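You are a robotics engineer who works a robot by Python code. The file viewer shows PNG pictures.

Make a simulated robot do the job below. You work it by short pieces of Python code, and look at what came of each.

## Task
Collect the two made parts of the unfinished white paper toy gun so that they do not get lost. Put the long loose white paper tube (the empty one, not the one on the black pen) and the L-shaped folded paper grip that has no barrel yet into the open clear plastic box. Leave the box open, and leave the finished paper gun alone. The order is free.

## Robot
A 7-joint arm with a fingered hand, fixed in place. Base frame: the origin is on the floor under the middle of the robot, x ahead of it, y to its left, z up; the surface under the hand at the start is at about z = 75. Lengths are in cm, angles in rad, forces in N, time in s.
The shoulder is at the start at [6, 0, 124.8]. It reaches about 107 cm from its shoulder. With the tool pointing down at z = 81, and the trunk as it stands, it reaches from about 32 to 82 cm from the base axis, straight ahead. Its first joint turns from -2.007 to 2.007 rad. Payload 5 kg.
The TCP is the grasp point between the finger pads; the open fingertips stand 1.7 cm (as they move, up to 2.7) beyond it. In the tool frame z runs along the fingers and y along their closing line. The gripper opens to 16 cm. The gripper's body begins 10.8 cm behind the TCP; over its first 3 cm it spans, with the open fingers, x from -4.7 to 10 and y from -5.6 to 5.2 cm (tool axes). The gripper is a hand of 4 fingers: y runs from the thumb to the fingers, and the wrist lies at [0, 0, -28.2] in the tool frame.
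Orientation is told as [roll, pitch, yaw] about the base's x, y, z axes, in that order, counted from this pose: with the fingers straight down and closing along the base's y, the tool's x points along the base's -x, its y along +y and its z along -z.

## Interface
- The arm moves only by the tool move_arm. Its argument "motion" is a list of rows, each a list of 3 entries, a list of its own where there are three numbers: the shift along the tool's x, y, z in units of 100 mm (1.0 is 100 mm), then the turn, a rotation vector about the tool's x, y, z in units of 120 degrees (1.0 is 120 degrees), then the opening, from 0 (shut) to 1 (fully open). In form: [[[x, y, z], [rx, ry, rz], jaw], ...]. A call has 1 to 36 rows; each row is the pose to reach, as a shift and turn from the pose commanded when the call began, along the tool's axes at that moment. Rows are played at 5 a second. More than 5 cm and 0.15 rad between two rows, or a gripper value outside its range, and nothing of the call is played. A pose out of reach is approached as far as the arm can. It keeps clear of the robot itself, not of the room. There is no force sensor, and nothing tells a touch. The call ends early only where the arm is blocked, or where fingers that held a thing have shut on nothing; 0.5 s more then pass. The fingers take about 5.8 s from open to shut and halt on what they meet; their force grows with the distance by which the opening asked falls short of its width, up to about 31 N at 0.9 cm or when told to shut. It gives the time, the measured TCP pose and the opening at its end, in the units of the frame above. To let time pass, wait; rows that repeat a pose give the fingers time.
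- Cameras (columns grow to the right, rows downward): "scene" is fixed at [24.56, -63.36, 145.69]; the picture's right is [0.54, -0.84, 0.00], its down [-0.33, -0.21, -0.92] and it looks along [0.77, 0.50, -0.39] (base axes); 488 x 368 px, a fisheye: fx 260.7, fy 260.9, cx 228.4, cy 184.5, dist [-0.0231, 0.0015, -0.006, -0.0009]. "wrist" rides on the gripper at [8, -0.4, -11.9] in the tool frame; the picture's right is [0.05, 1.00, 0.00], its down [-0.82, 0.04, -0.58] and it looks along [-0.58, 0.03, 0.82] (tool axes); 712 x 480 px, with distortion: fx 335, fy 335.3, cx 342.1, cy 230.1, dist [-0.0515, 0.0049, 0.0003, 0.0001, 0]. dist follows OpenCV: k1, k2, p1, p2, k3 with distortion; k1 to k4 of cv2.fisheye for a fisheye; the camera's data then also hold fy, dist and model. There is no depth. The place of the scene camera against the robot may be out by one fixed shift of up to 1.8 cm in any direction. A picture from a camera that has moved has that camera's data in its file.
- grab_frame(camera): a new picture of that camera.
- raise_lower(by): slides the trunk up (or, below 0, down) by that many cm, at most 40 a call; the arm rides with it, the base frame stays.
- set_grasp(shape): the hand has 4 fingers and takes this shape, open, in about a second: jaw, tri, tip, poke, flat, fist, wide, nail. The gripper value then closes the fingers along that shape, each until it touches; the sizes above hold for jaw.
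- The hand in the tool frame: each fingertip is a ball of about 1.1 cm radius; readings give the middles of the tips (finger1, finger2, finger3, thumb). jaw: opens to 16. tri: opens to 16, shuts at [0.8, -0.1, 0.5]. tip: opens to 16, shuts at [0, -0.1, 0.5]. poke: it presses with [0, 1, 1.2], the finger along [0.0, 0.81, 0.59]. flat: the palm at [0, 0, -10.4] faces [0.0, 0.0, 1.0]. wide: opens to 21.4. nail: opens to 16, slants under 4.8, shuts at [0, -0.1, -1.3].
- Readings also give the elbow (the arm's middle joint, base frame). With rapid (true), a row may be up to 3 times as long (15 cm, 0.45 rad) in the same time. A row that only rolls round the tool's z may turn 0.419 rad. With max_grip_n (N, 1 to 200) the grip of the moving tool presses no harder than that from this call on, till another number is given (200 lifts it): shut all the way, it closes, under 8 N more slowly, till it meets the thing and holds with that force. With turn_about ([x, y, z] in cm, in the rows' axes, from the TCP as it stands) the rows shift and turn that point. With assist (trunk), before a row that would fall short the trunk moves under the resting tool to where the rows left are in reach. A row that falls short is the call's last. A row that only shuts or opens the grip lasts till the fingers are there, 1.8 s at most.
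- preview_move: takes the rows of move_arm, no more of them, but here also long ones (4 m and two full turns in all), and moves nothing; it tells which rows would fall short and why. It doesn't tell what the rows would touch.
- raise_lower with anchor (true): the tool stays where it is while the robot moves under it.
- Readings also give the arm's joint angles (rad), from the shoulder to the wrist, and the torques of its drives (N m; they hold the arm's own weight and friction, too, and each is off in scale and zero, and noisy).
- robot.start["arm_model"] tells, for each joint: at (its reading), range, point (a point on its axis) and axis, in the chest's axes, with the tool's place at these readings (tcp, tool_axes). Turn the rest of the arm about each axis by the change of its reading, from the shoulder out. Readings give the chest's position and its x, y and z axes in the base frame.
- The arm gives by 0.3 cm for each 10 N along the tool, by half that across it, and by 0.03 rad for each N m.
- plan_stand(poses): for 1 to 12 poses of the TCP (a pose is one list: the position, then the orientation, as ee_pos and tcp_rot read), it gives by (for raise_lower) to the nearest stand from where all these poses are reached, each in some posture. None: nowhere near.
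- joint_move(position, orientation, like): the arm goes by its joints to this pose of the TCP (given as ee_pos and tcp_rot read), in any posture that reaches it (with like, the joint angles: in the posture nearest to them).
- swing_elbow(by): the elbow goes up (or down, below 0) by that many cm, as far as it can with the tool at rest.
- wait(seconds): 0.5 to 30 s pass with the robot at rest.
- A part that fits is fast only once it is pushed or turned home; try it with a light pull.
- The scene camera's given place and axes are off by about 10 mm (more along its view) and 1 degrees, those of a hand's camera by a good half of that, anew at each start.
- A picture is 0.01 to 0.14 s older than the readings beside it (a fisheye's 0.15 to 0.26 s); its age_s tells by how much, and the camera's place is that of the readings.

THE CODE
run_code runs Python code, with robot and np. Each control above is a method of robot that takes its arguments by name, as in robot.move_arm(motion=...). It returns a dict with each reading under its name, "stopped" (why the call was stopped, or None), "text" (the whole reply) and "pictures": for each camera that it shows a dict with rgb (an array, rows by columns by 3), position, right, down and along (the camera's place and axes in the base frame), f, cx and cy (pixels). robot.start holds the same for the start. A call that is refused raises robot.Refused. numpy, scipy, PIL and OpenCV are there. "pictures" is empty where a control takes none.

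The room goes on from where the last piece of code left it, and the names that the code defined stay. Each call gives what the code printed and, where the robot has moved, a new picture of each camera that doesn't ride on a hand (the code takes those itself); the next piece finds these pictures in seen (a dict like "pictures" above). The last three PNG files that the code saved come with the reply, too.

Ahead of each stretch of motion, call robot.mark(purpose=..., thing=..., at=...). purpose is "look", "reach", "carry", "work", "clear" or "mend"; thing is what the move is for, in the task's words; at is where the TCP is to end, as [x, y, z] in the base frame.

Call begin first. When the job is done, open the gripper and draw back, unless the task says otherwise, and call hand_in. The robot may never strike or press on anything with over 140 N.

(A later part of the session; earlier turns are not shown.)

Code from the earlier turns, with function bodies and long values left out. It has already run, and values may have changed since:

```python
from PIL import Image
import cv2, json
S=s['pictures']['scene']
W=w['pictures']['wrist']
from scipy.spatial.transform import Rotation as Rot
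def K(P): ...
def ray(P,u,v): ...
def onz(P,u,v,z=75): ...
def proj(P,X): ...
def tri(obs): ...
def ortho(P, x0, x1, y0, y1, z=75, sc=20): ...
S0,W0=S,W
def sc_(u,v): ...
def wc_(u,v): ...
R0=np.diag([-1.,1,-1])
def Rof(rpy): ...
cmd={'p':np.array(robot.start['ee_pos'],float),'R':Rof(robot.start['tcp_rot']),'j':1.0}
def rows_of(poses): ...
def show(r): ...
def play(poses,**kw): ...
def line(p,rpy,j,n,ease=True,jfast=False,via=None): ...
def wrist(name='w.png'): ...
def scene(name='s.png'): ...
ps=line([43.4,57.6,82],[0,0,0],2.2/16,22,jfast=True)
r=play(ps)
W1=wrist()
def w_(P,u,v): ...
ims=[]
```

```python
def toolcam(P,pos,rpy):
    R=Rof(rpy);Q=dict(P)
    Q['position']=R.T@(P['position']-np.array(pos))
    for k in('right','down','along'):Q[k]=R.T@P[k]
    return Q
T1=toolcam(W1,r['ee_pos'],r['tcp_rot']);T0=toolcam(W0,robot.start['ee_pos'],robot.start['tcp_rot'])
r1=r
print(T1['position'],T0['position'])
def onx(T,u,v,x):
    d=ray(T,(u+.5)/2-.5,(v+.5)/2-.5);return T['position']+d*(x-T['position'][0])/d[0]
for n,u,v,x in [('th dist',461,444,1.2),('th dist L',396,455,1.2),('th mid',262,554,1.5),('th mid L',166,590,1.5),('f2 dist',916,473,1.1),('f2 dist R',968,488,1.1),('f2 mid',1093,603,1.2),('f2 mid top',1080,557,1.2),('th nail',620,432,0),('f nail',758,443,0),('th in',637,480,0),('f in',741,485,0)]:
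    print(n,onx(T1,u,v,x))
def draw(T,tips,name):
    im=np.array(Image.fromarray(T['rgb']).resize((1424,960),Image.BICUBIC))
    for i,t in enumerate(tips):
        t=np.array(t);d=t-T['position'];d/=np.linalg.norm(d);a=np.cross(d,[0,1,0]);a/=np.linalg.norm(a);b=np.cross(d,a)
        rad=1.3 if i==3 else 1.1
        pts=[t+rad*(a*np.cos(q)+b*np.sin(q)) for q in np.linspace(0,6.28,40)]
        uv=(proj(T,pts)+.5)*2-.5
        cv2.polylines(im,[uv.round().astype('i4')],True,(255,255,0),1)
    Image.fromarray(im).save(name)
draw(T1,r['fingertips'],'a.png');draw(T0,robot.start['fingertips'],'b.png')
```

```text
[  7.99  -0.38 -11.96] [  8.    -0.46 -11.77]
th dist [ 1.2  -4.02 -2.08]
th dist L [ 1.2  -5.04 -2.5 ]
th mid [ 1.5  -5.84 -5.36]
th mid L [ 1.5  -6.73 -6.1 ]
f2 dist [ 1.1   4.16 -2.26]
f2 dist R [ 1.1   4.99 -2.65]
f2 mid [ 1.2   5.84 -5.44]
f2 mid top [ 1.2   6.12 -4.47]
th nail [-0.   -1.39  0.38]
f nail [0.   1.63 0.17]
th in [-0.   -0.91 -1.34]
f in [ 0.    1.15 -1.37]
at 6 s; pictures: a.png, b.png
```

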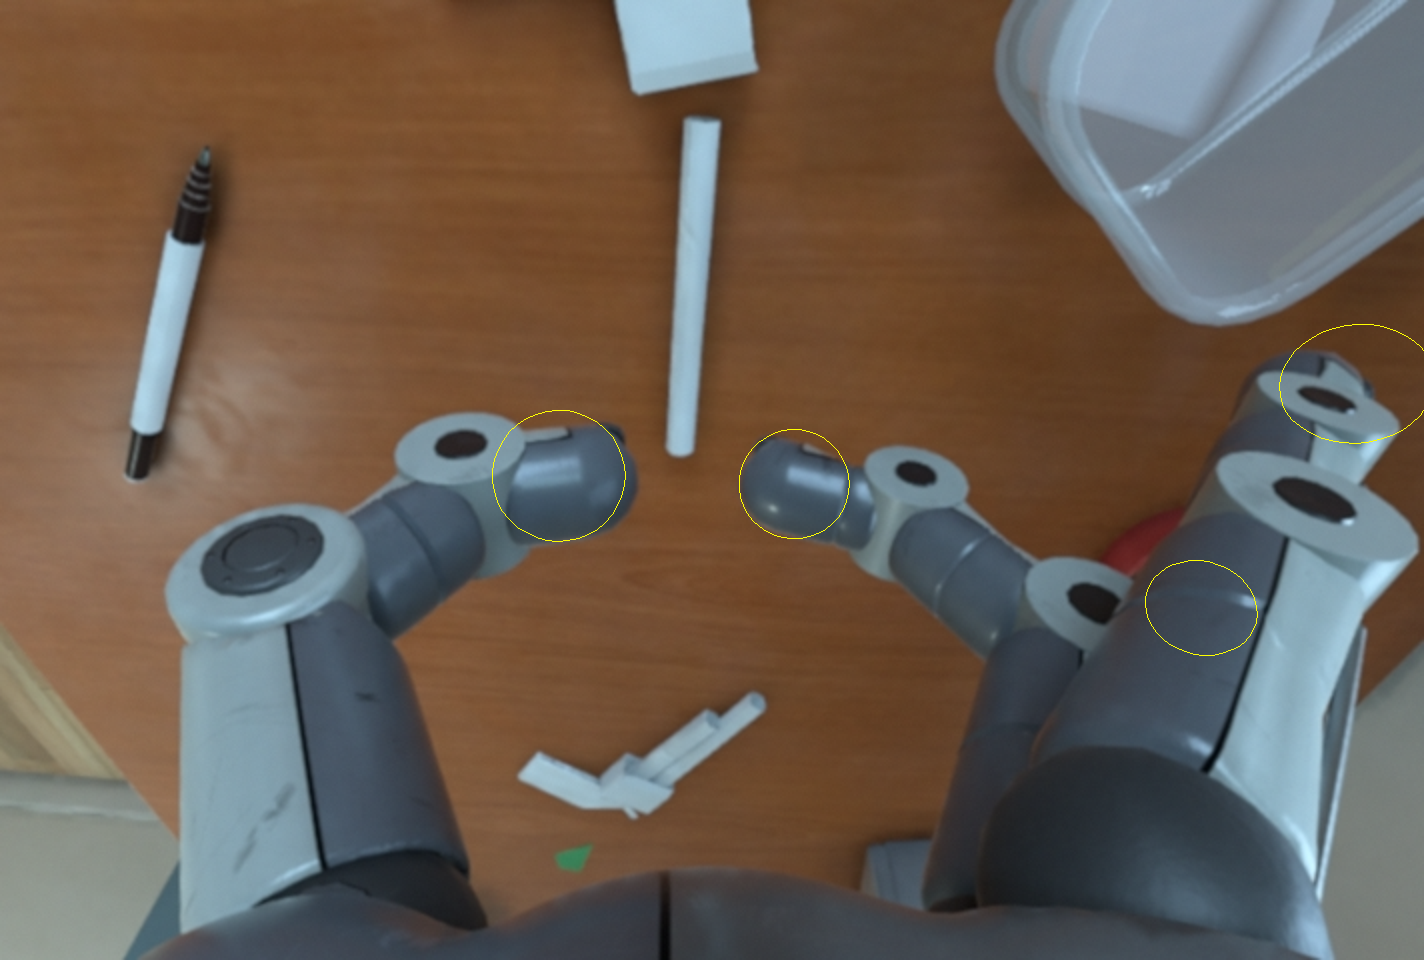

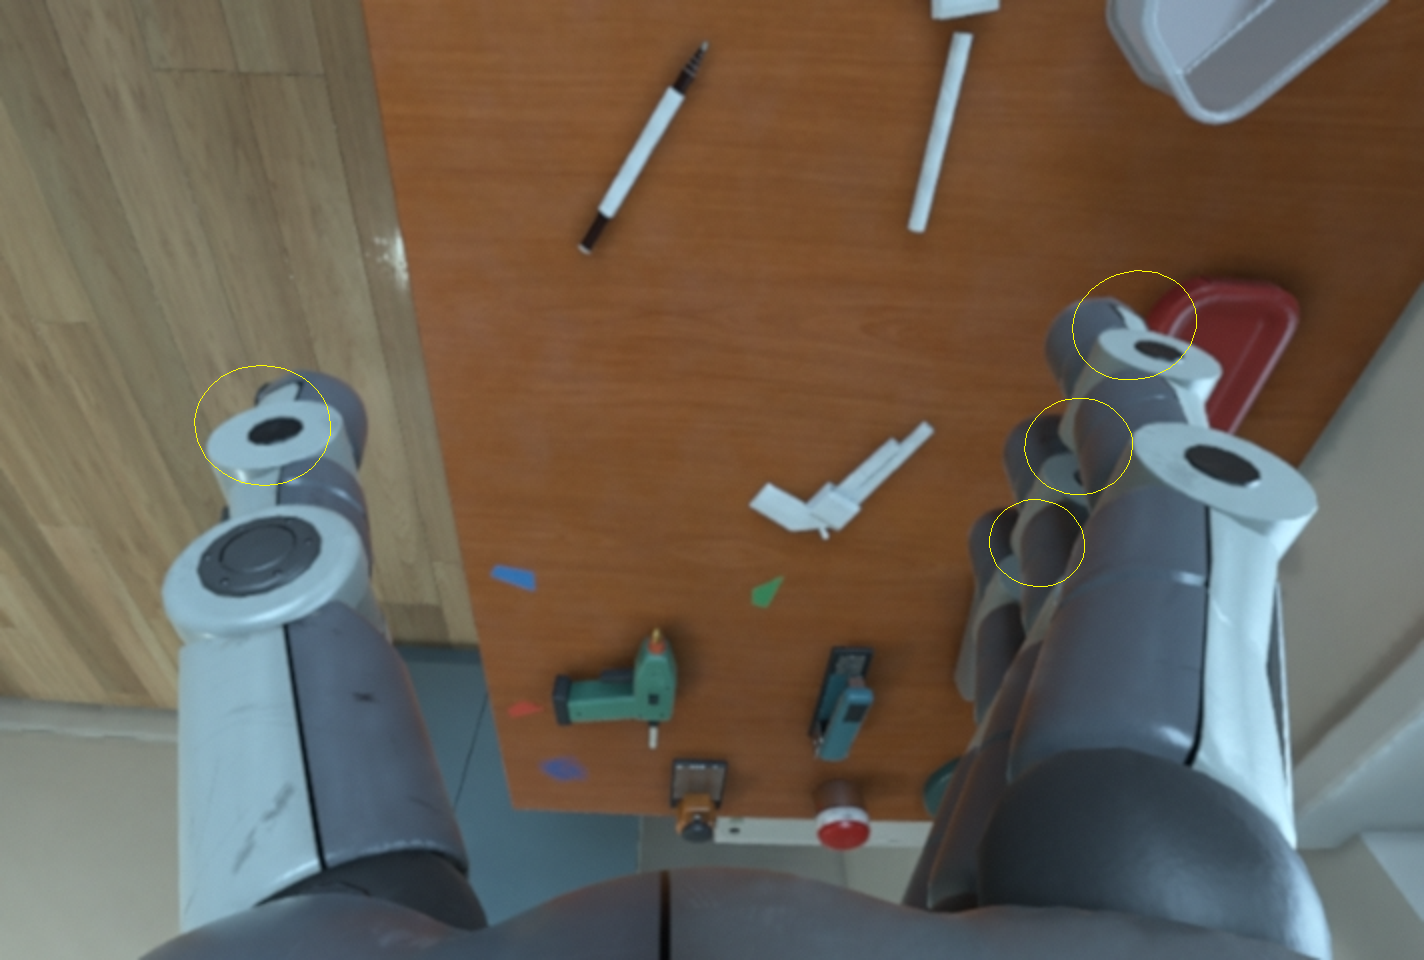

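```python
from scipy.optimize import least_squares
Tn=dict(T1);Tn['position']=np.array([8,-0.4,-11.9])
def adj(T,x,Rt=np.eye(3)):
    Q=dict(T);Q['position']=T['position']+Rt@x[:3];dR=Rot.from_rotvec(Rt@x[3:6]).as_matrix()
    for k in('right','down','along'):Q[k]=dR@T[k]
    return Q
def ext(T,t,rad):
    t=np.array(t);d=t-T['position'];d/=np.linalg.norm(d);a=np.cross(d,[0,1,0]);a/=np.linalg.norm(a);b=np.cross(d,a)
    uv=(proj(T,[t+rad*(a*np.cos(q)+b*np.sin(q)) for q in np.linspace(0,6.28,120)])+.5)*2-.5
    return dict(L=uv[:,0].min(),R=uv[:,0].max(),T=uv[:,1].min(),B=uv[:,1].max())
obs=[([2.97,8.97,.73],1.1,dict(L=1047,T=297)),([0,8.97,.73],1.1,dict(L=1004,T=415)),([-2.97,8.97,.73],1.1,dict(L=969,T=508)),([0,-9.25,.38],1.3,dict(R=367,T=371)),
([0,2.22,-1.23],1.1,dict(L=741,T=437,B=537)),([0,-2.45,-1.27],1.3,dict(R=637,T=424,B=541)),([2.98,12.36,-1.44],1.1,dict(T=351))]
def res(x):
    Q=adj(Tn,x);o=[]
    for t,rad,m in obs:
        e=ext(Q,t,rad+x[6]);o+=[(e[k]-v)/2.5 for k,v in m.items()]
    return np.r_[o,x[:3]/0.6,x[3:6]/0.01,x[6]/0.05]
f=least_squares(res,np.zeros(7));print(f.x[:3],np.degrees(f.x[3:6]),f.x[6],f.fun)
cx=f.x
def fix(P,pos,rpy):
    R=Rof(rpy);Q=dict(P);Q['position']=np.array(pos)+R@Tn['position']
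    return adj(Q,cx,R)
W0c=fix(W0,robot.start['ee_pos'],robot.start['tcp_rot']);W1c=fix(W1,r1['ee_pos'],r1['tcp_rot'])
for n,a,b in [('tubeA',(963,35),(702,119)),('tubeB',(917,230),(680,454)),('penTip',(706,42),(208,148)),('penEnd',(583,251),(135,478)),('gunmuzzle',(930,427),(760,700)),('gripc1',(934,19),(636,94)),('gripc2',(998,10),(757,70)),('green',(783,577),(592,845)),('green2',(766,607),(580,872)),('gunbutt',(751,504),(519,775))]:
    print(n,tri([w_(W0c,*a),w_(W1c,*b)]),onz(*w_(W1c,*b),75.5))
Tc=adj(Tn,cx)
for n,u,v,x in [('th dist',461,444,1.3),('th dist L',396,455,1.3),('th mid',262,554,1.5),('th mid L',166,590,1.5),('f2 dist',916,473,1.1),('f2 dist R',968,488,1.1),('f2 mid',1093,603,1.2),('f2 mid top',1080,557,1.2),('th nail',620,432,0),('f nail',758,443,0),('th in',637,480,0),('f in',741,485,0),('f1 dist',1327,399,4.1),('f1 mid',1315,500,4.2)]:
    print(n,onx(Tc,u,v,x))
print(onz(*w_(W1c,677,270),75.5),onz(*w_(W1c,711,270),75.5))
Image.fromarray(W1['rgb']).crop((250,0,450,290)).resize((1000,1450),Image.BICUBIC).save('a.png')
```

```text
[ 0.81 -0.05 -1.05] [ 0.87  0.26 -0.17] -0.01649537147643771 [-0.79  0.38  0.1  -1.02  0.36 -0.95 -0.92 -0.02  0.79  1.66  1.16  0.38
 -0.9  -0.55 -0.05  1.35 -0.08 -1.76  1.51  0.46 -0.29 -0.33]
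tubeA (array([37.2 , 57.44, 75.2 ]), [0.04, 0.04]) [37.2  57.45 75.5 ]
tubeB (array([47.71, 57.35, 75.57]), [0.08, 0.08]) [47.83 57.41 75.5 ]
penTip (array([38.49, 43.58, 75.06]), [0.08, 0.08]) [38.48 43.9  75.5 ]
penEnd (array([50.43, 36.58, 75.18]), [0.08, 0.08]) [50.26 36.93 75.5 ]
gunmuzzle (array([62.01, 61.95, 75.17]), [0.0, 0.0]) [61.56 61.87 75.5 ]
gripc1 (array([36.63, 55.67, 75.28]), [0.1, 0.1]) [36.7  55.72 75.5 ]
gripc2 (array([35.91, 58.72, 75.97]), [0.04, 0.04]) [35.98 58.76 75.5 ]
green (array([78.74, 53.32, 74.56]), [0.04, 0.04]) [76.75 53.53 75.5 ]
green2 (array([82.79, 52.35, 74.49]), [0.09, 0.09]) [80.52 52.65 75.5 ]
gunbutt (array([70.5 , 49.52, 74.75]), [0.03, 0.03]) [69.2  49.83 75.5 ]
th dist [ 1.3  -4.65 -2.  ]
th dist L [ 1.3  -5.77 -2.48]
th mid [ 1.5  -6.7  -5.57]
th mid L [ 1.5  -7.69 -6.42]
f2 dist [ 1.1   4.53 -1.89]
f2 dist R [ 1.1   5.47 -2.32]
f2 mid [ 1.2   6.48 -5.45]
f2 mid top [ 1.2   6.79 -4.35]
th nail [ 0.   -1.75  0.77]
f nail [0.  1.6 0.6]
th in [ 0.   -1.2  -1.14]
f in [ 0.    1.1  -1.13]
f1 dist [ 4.1  10.49 -3.39]
f1 mid [ 4.2   7.7  -6.47]
[41.3 57.  75.5] [41.24 57.99 75.5 ]
at 6 s; pictures: a.png
```

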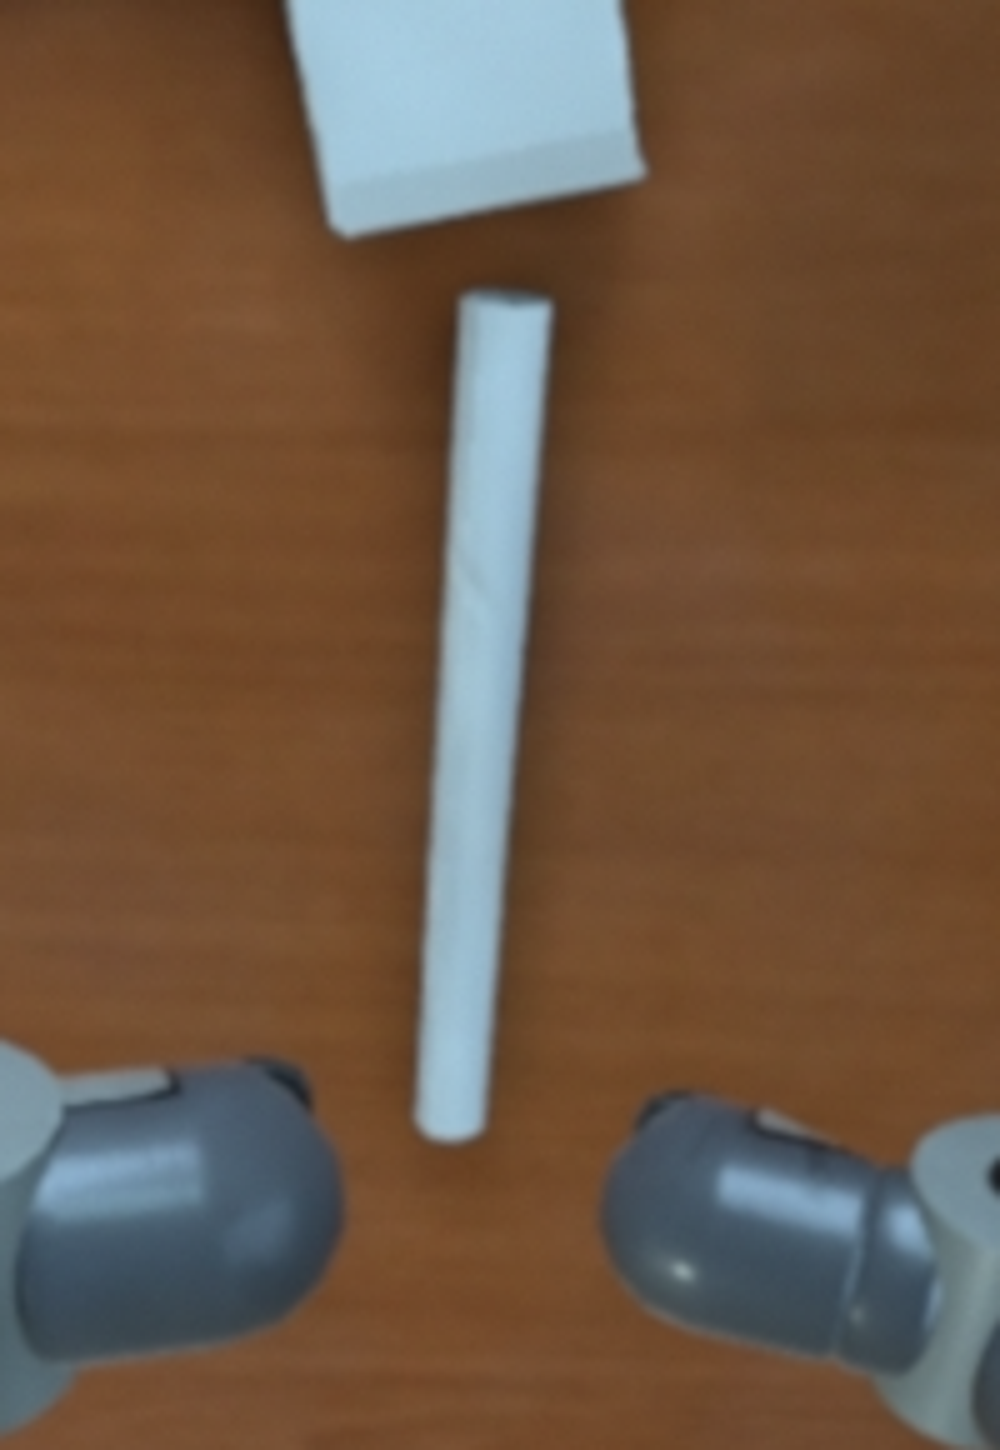

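```python
print(robot.preview_move(motion=rows_of([([45.7,57.5,75],Rof([0,0,0]),0.14)]))['text'])
for p,rpy in [([32,71,80],[0,0,-0.8]),([32,71,80],[0.1,0,-0.8]),([34.3,68.8,80],[0,0,-0.8]),([34.3,68.8,80],[0,-0.2,-0.8]),([34.3,68.8,80],[0.1,-0.2,-0.8]),([34.3,68.8,80],[0.1,-0.45,-0.8]),([34.3,68.8,80],[0.2,-0.45,-0.8]),([34.3,68.8,80],[0.3,-0.45,-0.8])]:
    R=Rof(rpy);wr=np.array(p)-28.2*R[:,2]
    print(p,rpy,'toolx',R[:,0],'wrist dist',np.linalg.norm(wr-[5.9,0,124.8]).round(1))
    print('   ',robot.preview_move(motion=rows_of([(p,R,0.14)]))['text'])
ims=[]
for z in (80,80.5,81):
    a=ortho(W0c,30,45,58,78,z,30);b=ortho(W1c,30,45,58,78,z,30)
    ims.append(np.hstack([a,b]))
Image.fromarray(np.vstack(ims)).save('o.png')
for n,u,v,x in [('f1 dist',1158,350,4.1),('f1 mid',1222,465,4.2),('th dist',275,431,1.3),('th mid',259,555,1.5)]:
    print(n,onx(Tc,u,v,x))
```

```text
every row is in reach
fingertips at the last pose, as now bent (base frame): [[42.8, 69.9, 76.5], [45.8, 59.7, 76.1], [48.8, 69.9, 76.5], [45.7, 55.1, 76.3]]
[32, 71, 80] [0, 0, -0.8] toolx [-0.7   0.72  0.  ] wrist dist 77.4
    every row is in reach
fingertips at the last pose, as now bent (base frame): [[38.9, 81.8, 81.5], [33.7, 72.6, 81.2], [43.1, 77.5, 81.5], [30.3, 69.4, 81.3]]
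[32, 71, 80] [0.1, 0, -0.8] toolx [-0.7   0.72  0.  ] wrist dist 75.0
    every row is in reach
fingertips at the last pose, as now bent (base frame): [[38.7, 81.7, 82.7], [33.6, 72.5, 81.4], [42.9, 77.4, 82.7], [30.3, 69.3, 81.1]]
[34.3, 68.8, 80] [0, 0, -0.8] toolx [-0.7   0.72  0.  ] wrist dist 76.3
    every row is in reach
fingertips at the last pose, as now bent (base frame): [[41.2, 79.6, 81.5], [35.9, 70.4, 81.2], [45.4, 75.3, 81.5], [32.6, 67.2, 81.3]]
[34.3, 68.8, 80] [0, -0.2, -0.8] toolx [-0.68  0.7  -0.2 ] wrist dist 78.7
    would fall short: row 1 (row 1: the arm is stretched; short by 0.3 cm and 0.017 rad; the last pose is in reach with the trunk moved by -5.0 cm; with assist the robot looks for a place from which the rows are in reach)
fingertips at the last pose, as now bent (base frame): [[41.0, 79.8, 80.8], [35.8, 70.6, 81.1], [45.1, 75.6, 82.0], [32.5, 67.4, 81.3]]
[34.3, 68.8, 80] [0.1, -0.2, -0.8] toolx [-0.68  0.7  -0.2 ] wrist dist 76.3
    every row is in reach
fingertips at the last pose, as now bent (base frame): [[40.7, 79.8, 82.0], [35.7, 70.5, 81.3], [44.8, 75.6, 83.2], [32.4, 67.3, 81.1]]
[34.3, 68.8, 80] [0.1, -0.45, -0.8] toolx [-0.63  0.65 -0.43] wrist dist 80.1
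    would fall short: row 1 (row 1: the arm is stretched; short by 1.4 cm and 0.087 rad; the last pose is in reach with the trunk moved by -10.0 cm; with assist the robot looks for a place from which the rows are in reach)
fingertips at the last pose, as now bent (base frame): [[40.4, 80.1, 81.1], [35.4, 70.7, 81.2], [44.2, 76.2, 83.7], [32.2, 67.5, 81.0]]
[34.3, 68.8, 80] [0.2, -0.45, -0.8] toolx [-0.63  0.65 -0.43] wrist dist 77.8
    every row is in reach
fingertips at the last pose, as now bent (base frame): [[39.8, 80.3, 82.2], [35.3, 70.7, 81.4], [43.6, 76.4, 84.8], [32.2, 67.3, 80.8]]
[34.3, 68.8, 80] [0.3, -0.45, -0.8] toolx [-0.63  0.65 -0.43] wrist dist 75.7
    every row is in reach
fingertips at the last pose, as now bent (base frame): [[39.1, 80.3, 83.2], [35.1, 70.6, 81.6], [42.9, 76.4, 85.8], [32.2, 67.2, 80.5]]
f1 dist [ 4.1   8.34 -1.85]
f1 mid [ 4.2   6.89 -5.78]
th dist [ 1.3  -8.47 -1.88]
th mid [ 1.5  -6.74 -5.59]
at 6 s; pictures: scene, o.png
```

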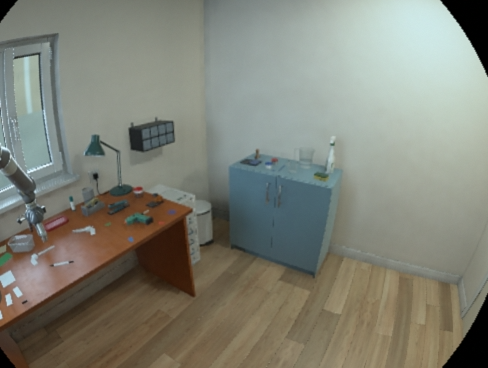

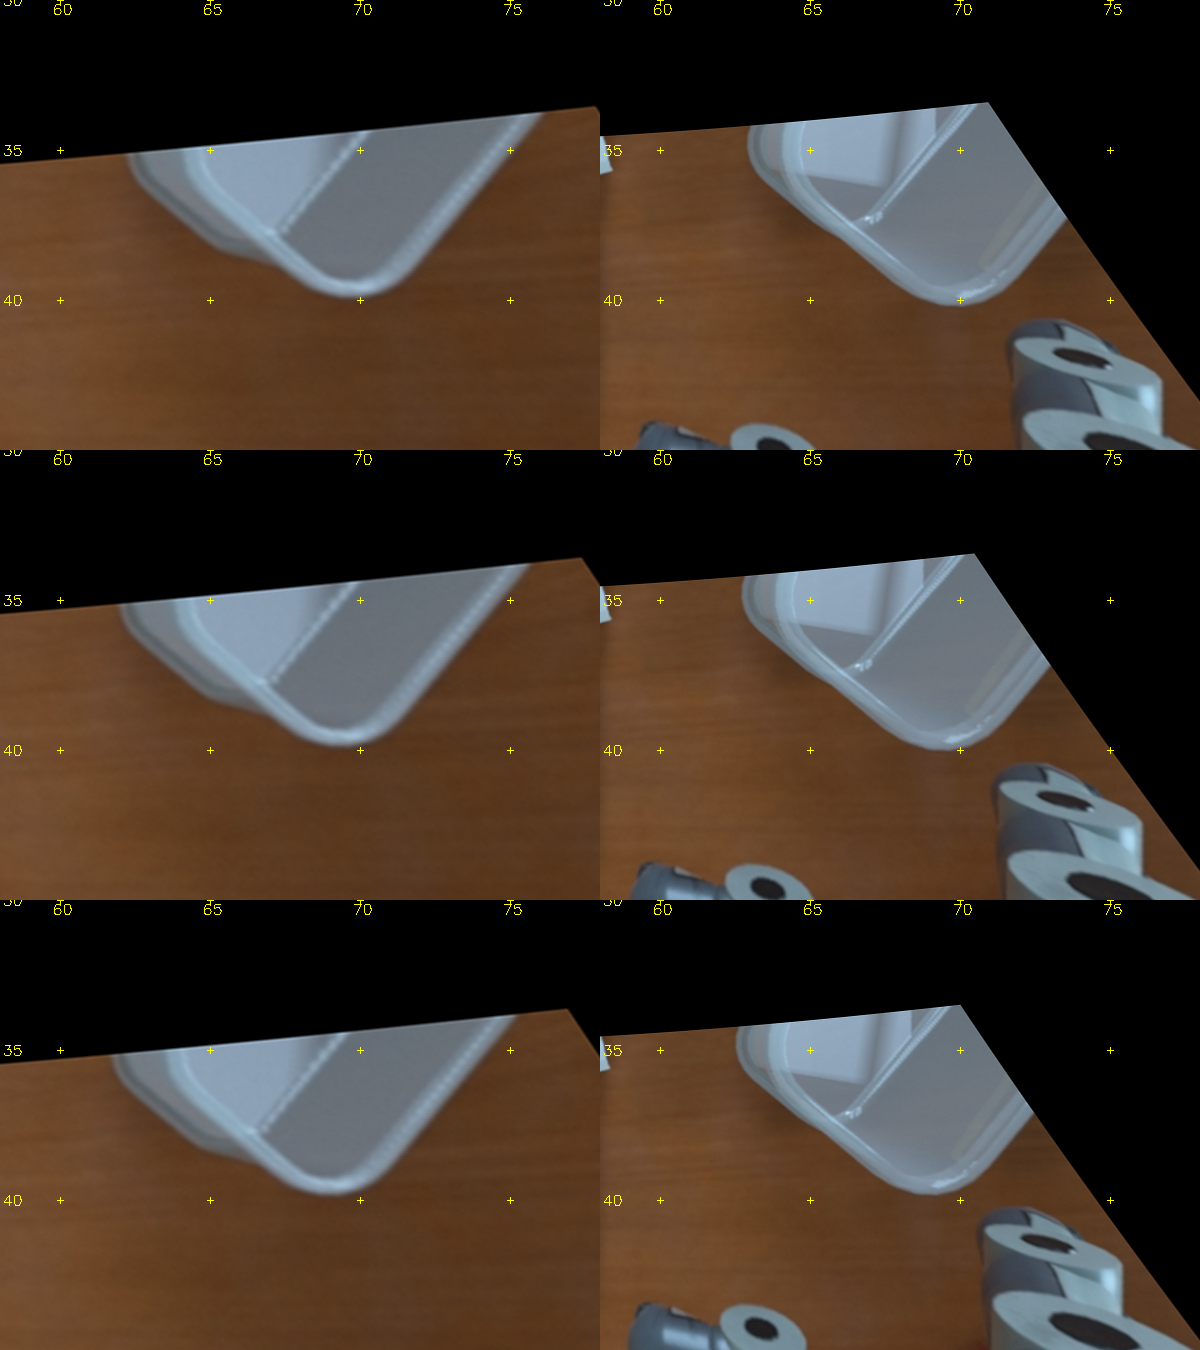

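```python
robot.mark(purpose='reach',thing='long loose white paper tube',at=[45.9,57.5,75.0])
r=play(line([45.9,57.5,76.1],[0,0,0],2.2/16,8,via=[[45.9,57.5,81]]))
r2=r;W2=wrist();W2c=fix(W2,r['ee_pos'],r['tcp_rot'])
print(W2['position'],W2c['position'])
Image.fromarray(W2['rgb']).crop((230,0,470,300)).resize((1200,1500),Image.BICUBIC).save('a.png')
```

```text
stopped None
time_s 7.8
ee_pos [45.94, 57.6, 76.03]
tcp_rot [-0.002, 0.002, 0.001]
opening 2.2
fingertips [[2.97, 12.35, -1.45], [-0.03, 2.22, -1.21], [-3.04, 12.36, -1.42], [-0.01, -2.46, -1.27]]
joint angles [-0.935, 1.381, 0.059, 0.946, -0.333, 0.955, -0.822]
joint torques [0.13, -28.77, 1.08, -9.09, 0.18, -0.15, -0.16]
elbow [28.73, 31.27, 128.27]
chest position [-0.09, -0.05, 124.79]
[37.97 57.13 87.93] [37.15 57.17 89.  ]
at 8 s; pictures: scene, w.png, a.png
```

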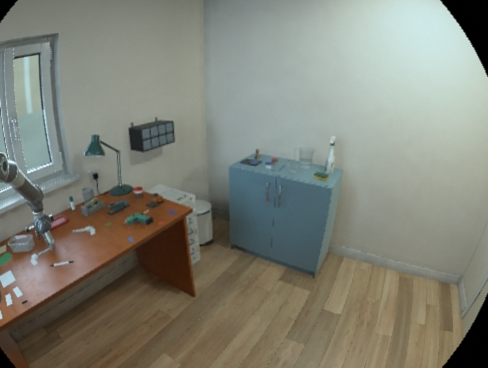

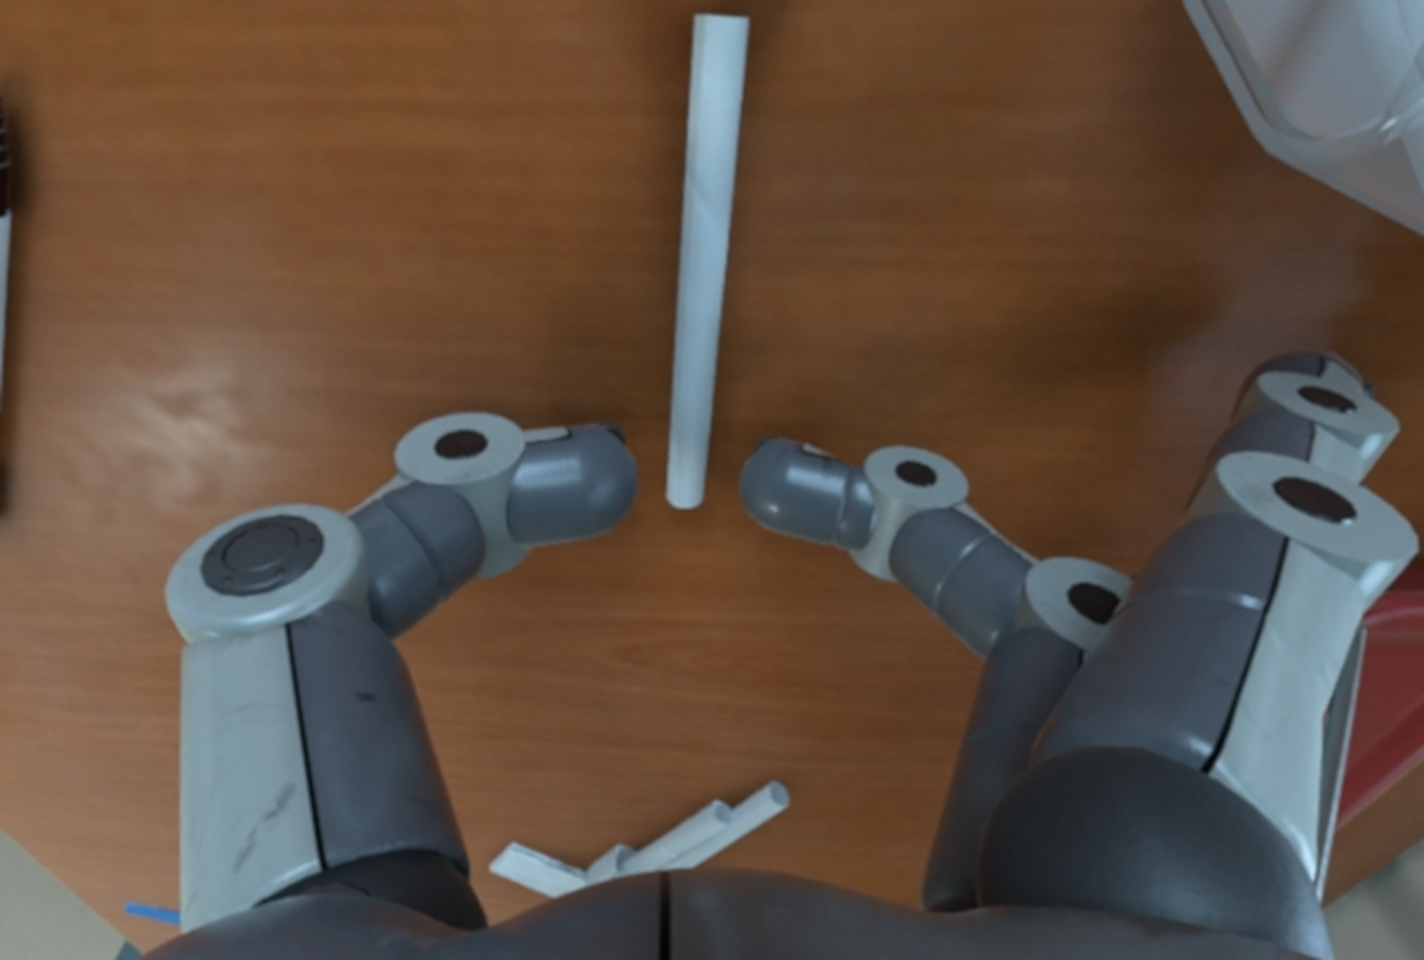

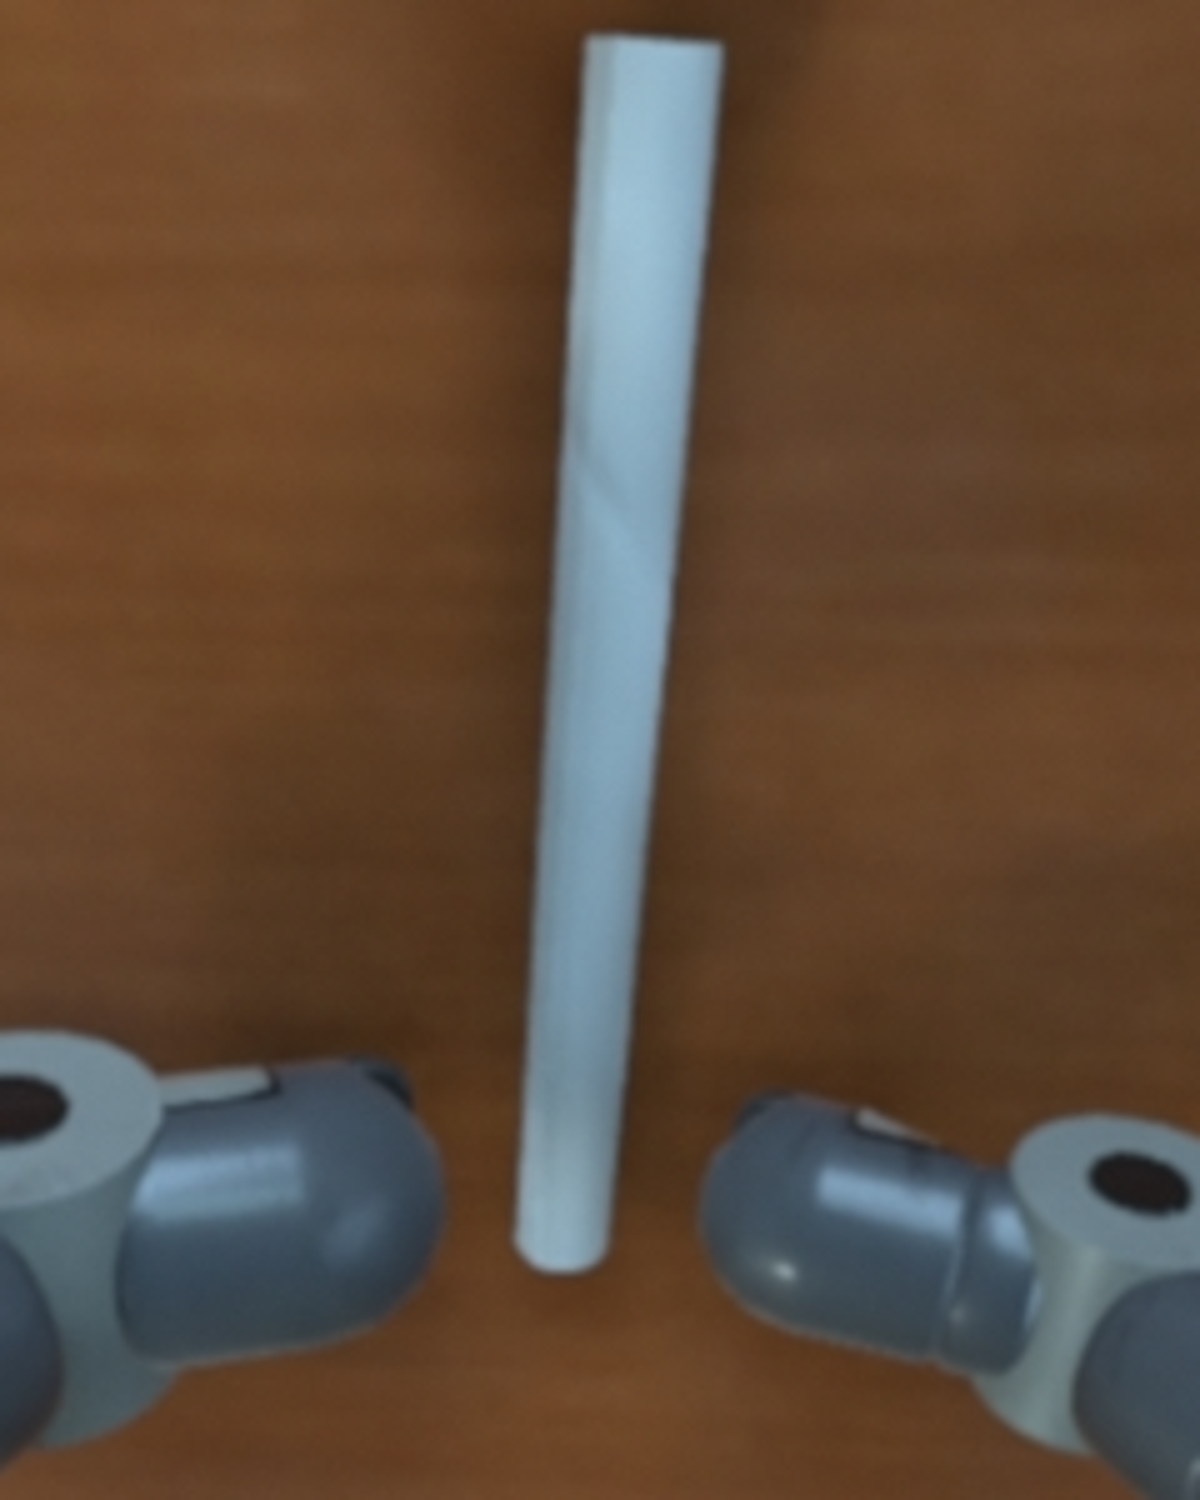

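```python
print(tri([w_(W0c,963,34),w_(W1c,702,119),w_(W2c,722,15)]))
print(tri([w_(W0c,917,230),w_(W1c,680,449),w_(W2c,685,496)]))
def hp(P,z,box):
    xs=ortho(P,*box,z,15).astype('f4')
    m=((xs[...,0]>240)&(xs[...,1]>240)&(xs[...,2]<10))
    g=xs[...,0].copy();g=cv2.inpaint(g.astype('u1'),m.astype('u1'),2,cv2.INPAINT_TELEA).astype('f4')
    return cv2.GaussianBlur(g,(0,0),1.5)-cv2.GaussianBlur(g,(0,0),8)
for box in [(40.5,44.5,50.5,54.9),(50.5,54.9,55.5,59.9),(55.2,59.9,55.5,59.9)]:
    o=[]
    for z in np.arange(74,76,0.1):
        a,b=hp(W1c,z,box),hp(W2c,z,box);o.append(np.corrcoef(a.ravel(),b.ravel())[0,1])
    print(box,74+0.1*np.argmax(o),max(o))
```

```text
(array([37.23, 57.53, 74.95]), [0.11, 0.08, 0.11])
(array([47.77, 57.45, 75.29]), [0.07, 0.04, 0.11])
(40.5, 44.5, 50.5, 54.9) 74.0 0.5685357834862454
(50.5, 54.9, 55.5, 59.9) 75.7 0.797100581059234
(55.2, 59.9, 55.5, 59.9) 75.3 0.9075918733604212
at 8 s; pictures: none, as the robot has not moved
```

```python
r=play(line([45.9,57.45,75.05],[0,0,0],2.2/16,3))
```

```text
stopped None
time_s 8.7
ee_pos [46.0, 57.58, 74.86]
tcp_rot [0.0, 0.0, 0.001]
opening 2.2
fingertips [[2.97, 12.35, -1.45], [-0.03, 2.22, -1.21], [-3.04, 12.36, -1.42], [-0.01, -2.46, -1.27]]
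joint angles [-0.935, 1.405, 0.059, 0.925, -0.333, 0.949, -0.822]
joint torques [-0.16, -29.77, 1.2, -8.73, 0.09, -0.35, -0.12]
elbow [28.74, 31.48, 127.29]
chest position [-0.1, -0.04, 124.79]
at 9 s; pictures: scene
```

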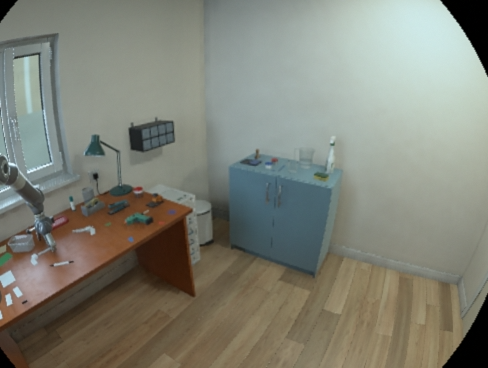

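```python
r3=r;W3=wrist();W3c=fix(W3,r['ee_pos'],r['tcp_rot'])
print(W3['position'],W3c['position'])
Image.fromarray(W3['rgb']).crop((230,0,470,300)).resize((1200,1500),Image.BICUBIC).save('a.png')
```

```text
[38.   57.07 86.92] [37.19 57.12 87.81]
at 9 s; pictures: w.png, a.png
```

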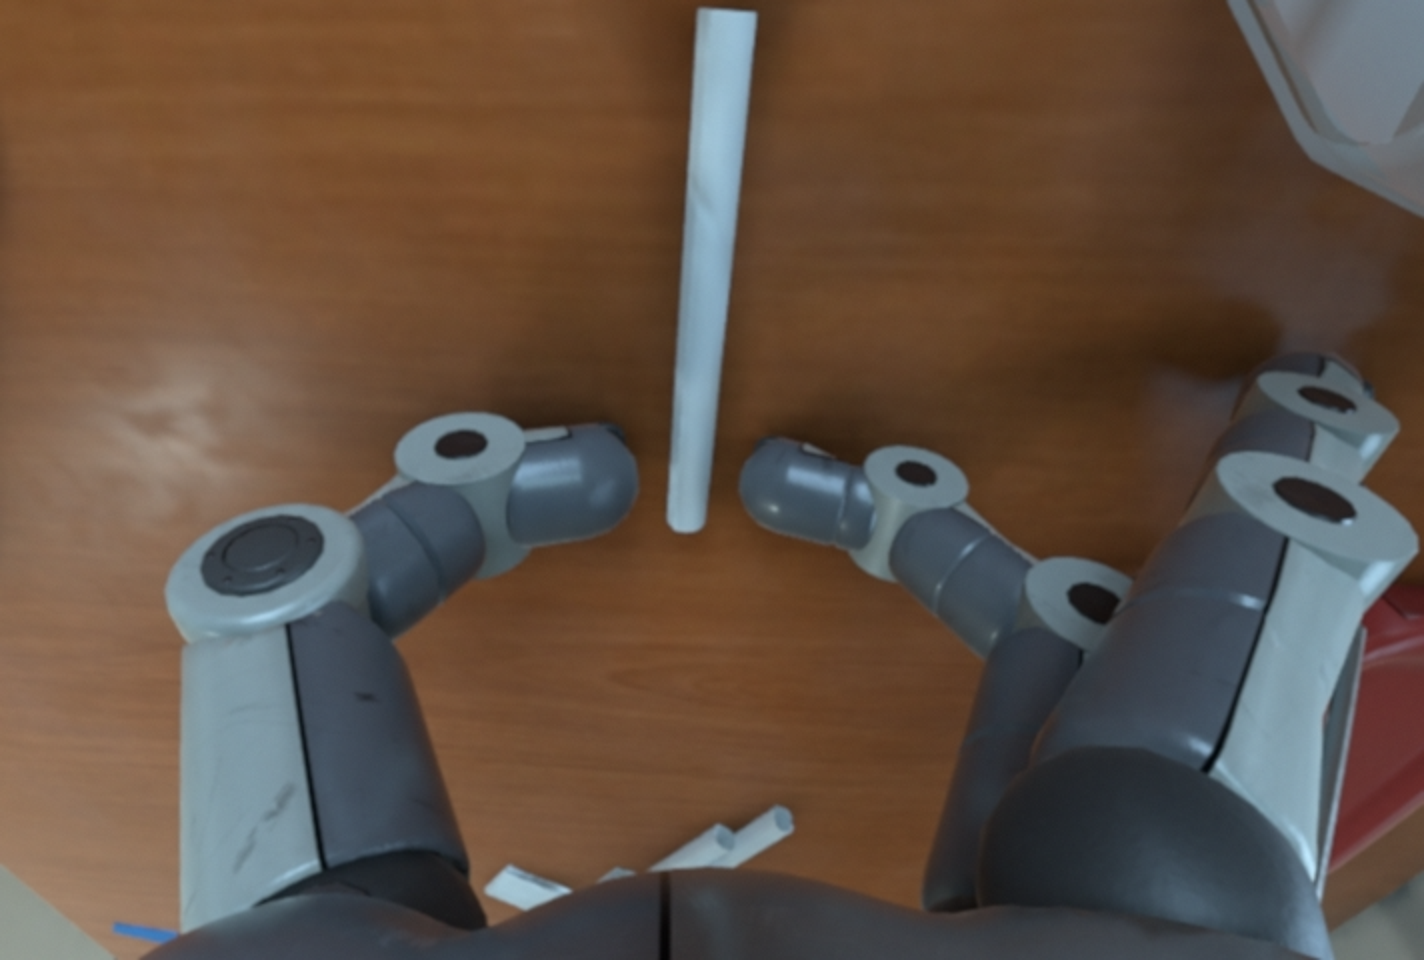

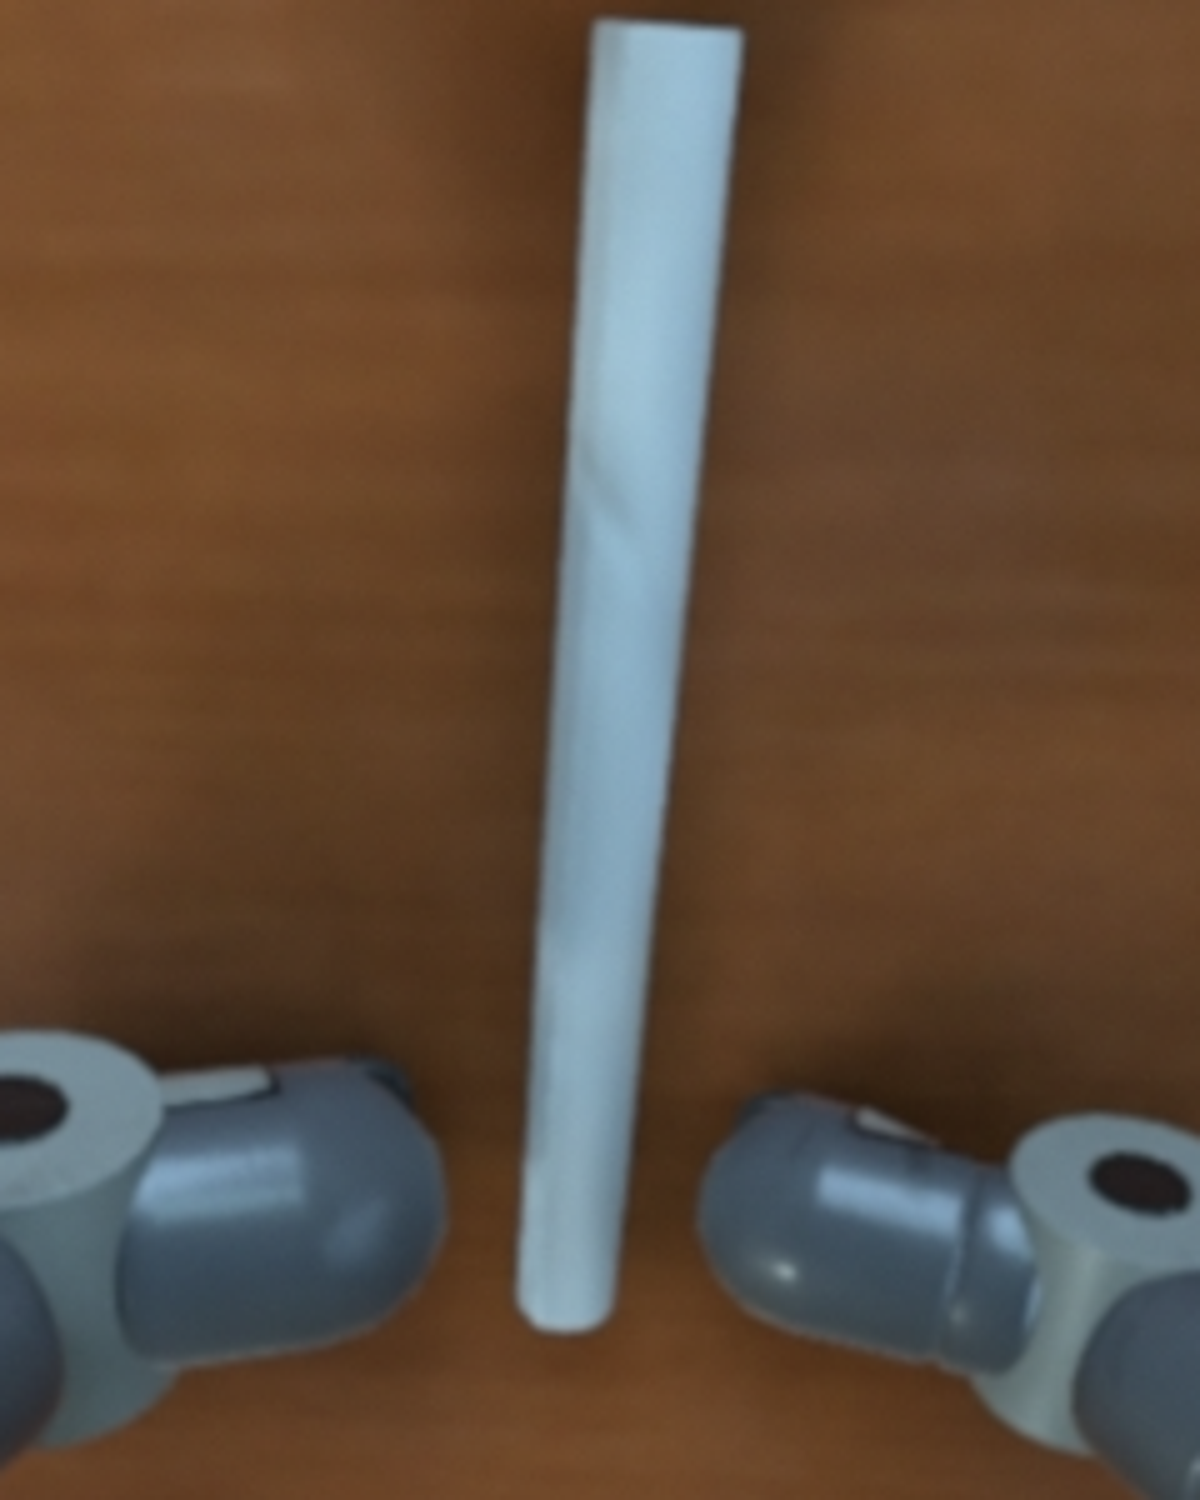

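```python
for z in (74.8,74.58,74.36):
    r=play([(np.array([45.9,57.45,z]),cmd['R'],2.2/16)])
    if r['joint torques'][1]>-27.3: break
touched=r['joint torques'][1]>-27.3
print('touched',touched,z)
if touched:
    r=play([(cmd['p'],cmd['R'],0.0)]*2,max_grip_n=5)
W4=wrist()
Image.fromarray(W4['rgb']).crop((230,0,470,300)).resize((1200,1500),Image.BICUBIC).save('a.png')
```

```text
stopped None
time_s 9.2
ee_pos [45.92, 57.49, 74.95]
tcp_rot [0.0, 0.0, -0.001]
opening 2.25
fingertips [[2.97, 12.35, -1.45], [-0.03, 2.22, -1.21], [-3.04, 12.36, -1.42], [-0.01, -2.46, -1.27]]
joint angles [-0.935, 1.408, 0.059, 0.922, -0.332, 0.949, -0.82]
joint torques [-0.42, -26.84, 0.47, -8.0, 0.18, -0.45, -0.14]
elbow [28.94, 31.49, 127.1]
chest position [-0.13, -0.09, 124.8]
touched True 74.8
stopped None
time_s 11.1
ee_pos [46.15, 57.78, 75.01]
tcp_rot [0.013, -0.002, 0.0]
opening 0.24
fingertips [[3.0, 11.65, -0.64], [0.02, 1.01, -1.22], [-2.95, 11.56, -0.71], [-0.01, -1.47, -1.39]]
joint angles [-0.93, 1.4, 0.066, 0.935, -0.326, 0.927, -0.819]
joint torques [0.68, -25.34, -0.94, -5.26, -0.08, 0.36, -0.08]
elbow [28.75, 31.64, 127.33]
chest position [-0.13, -0.09, 124.8]
at 11 s; pictures: scene, w.png, a.png
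```

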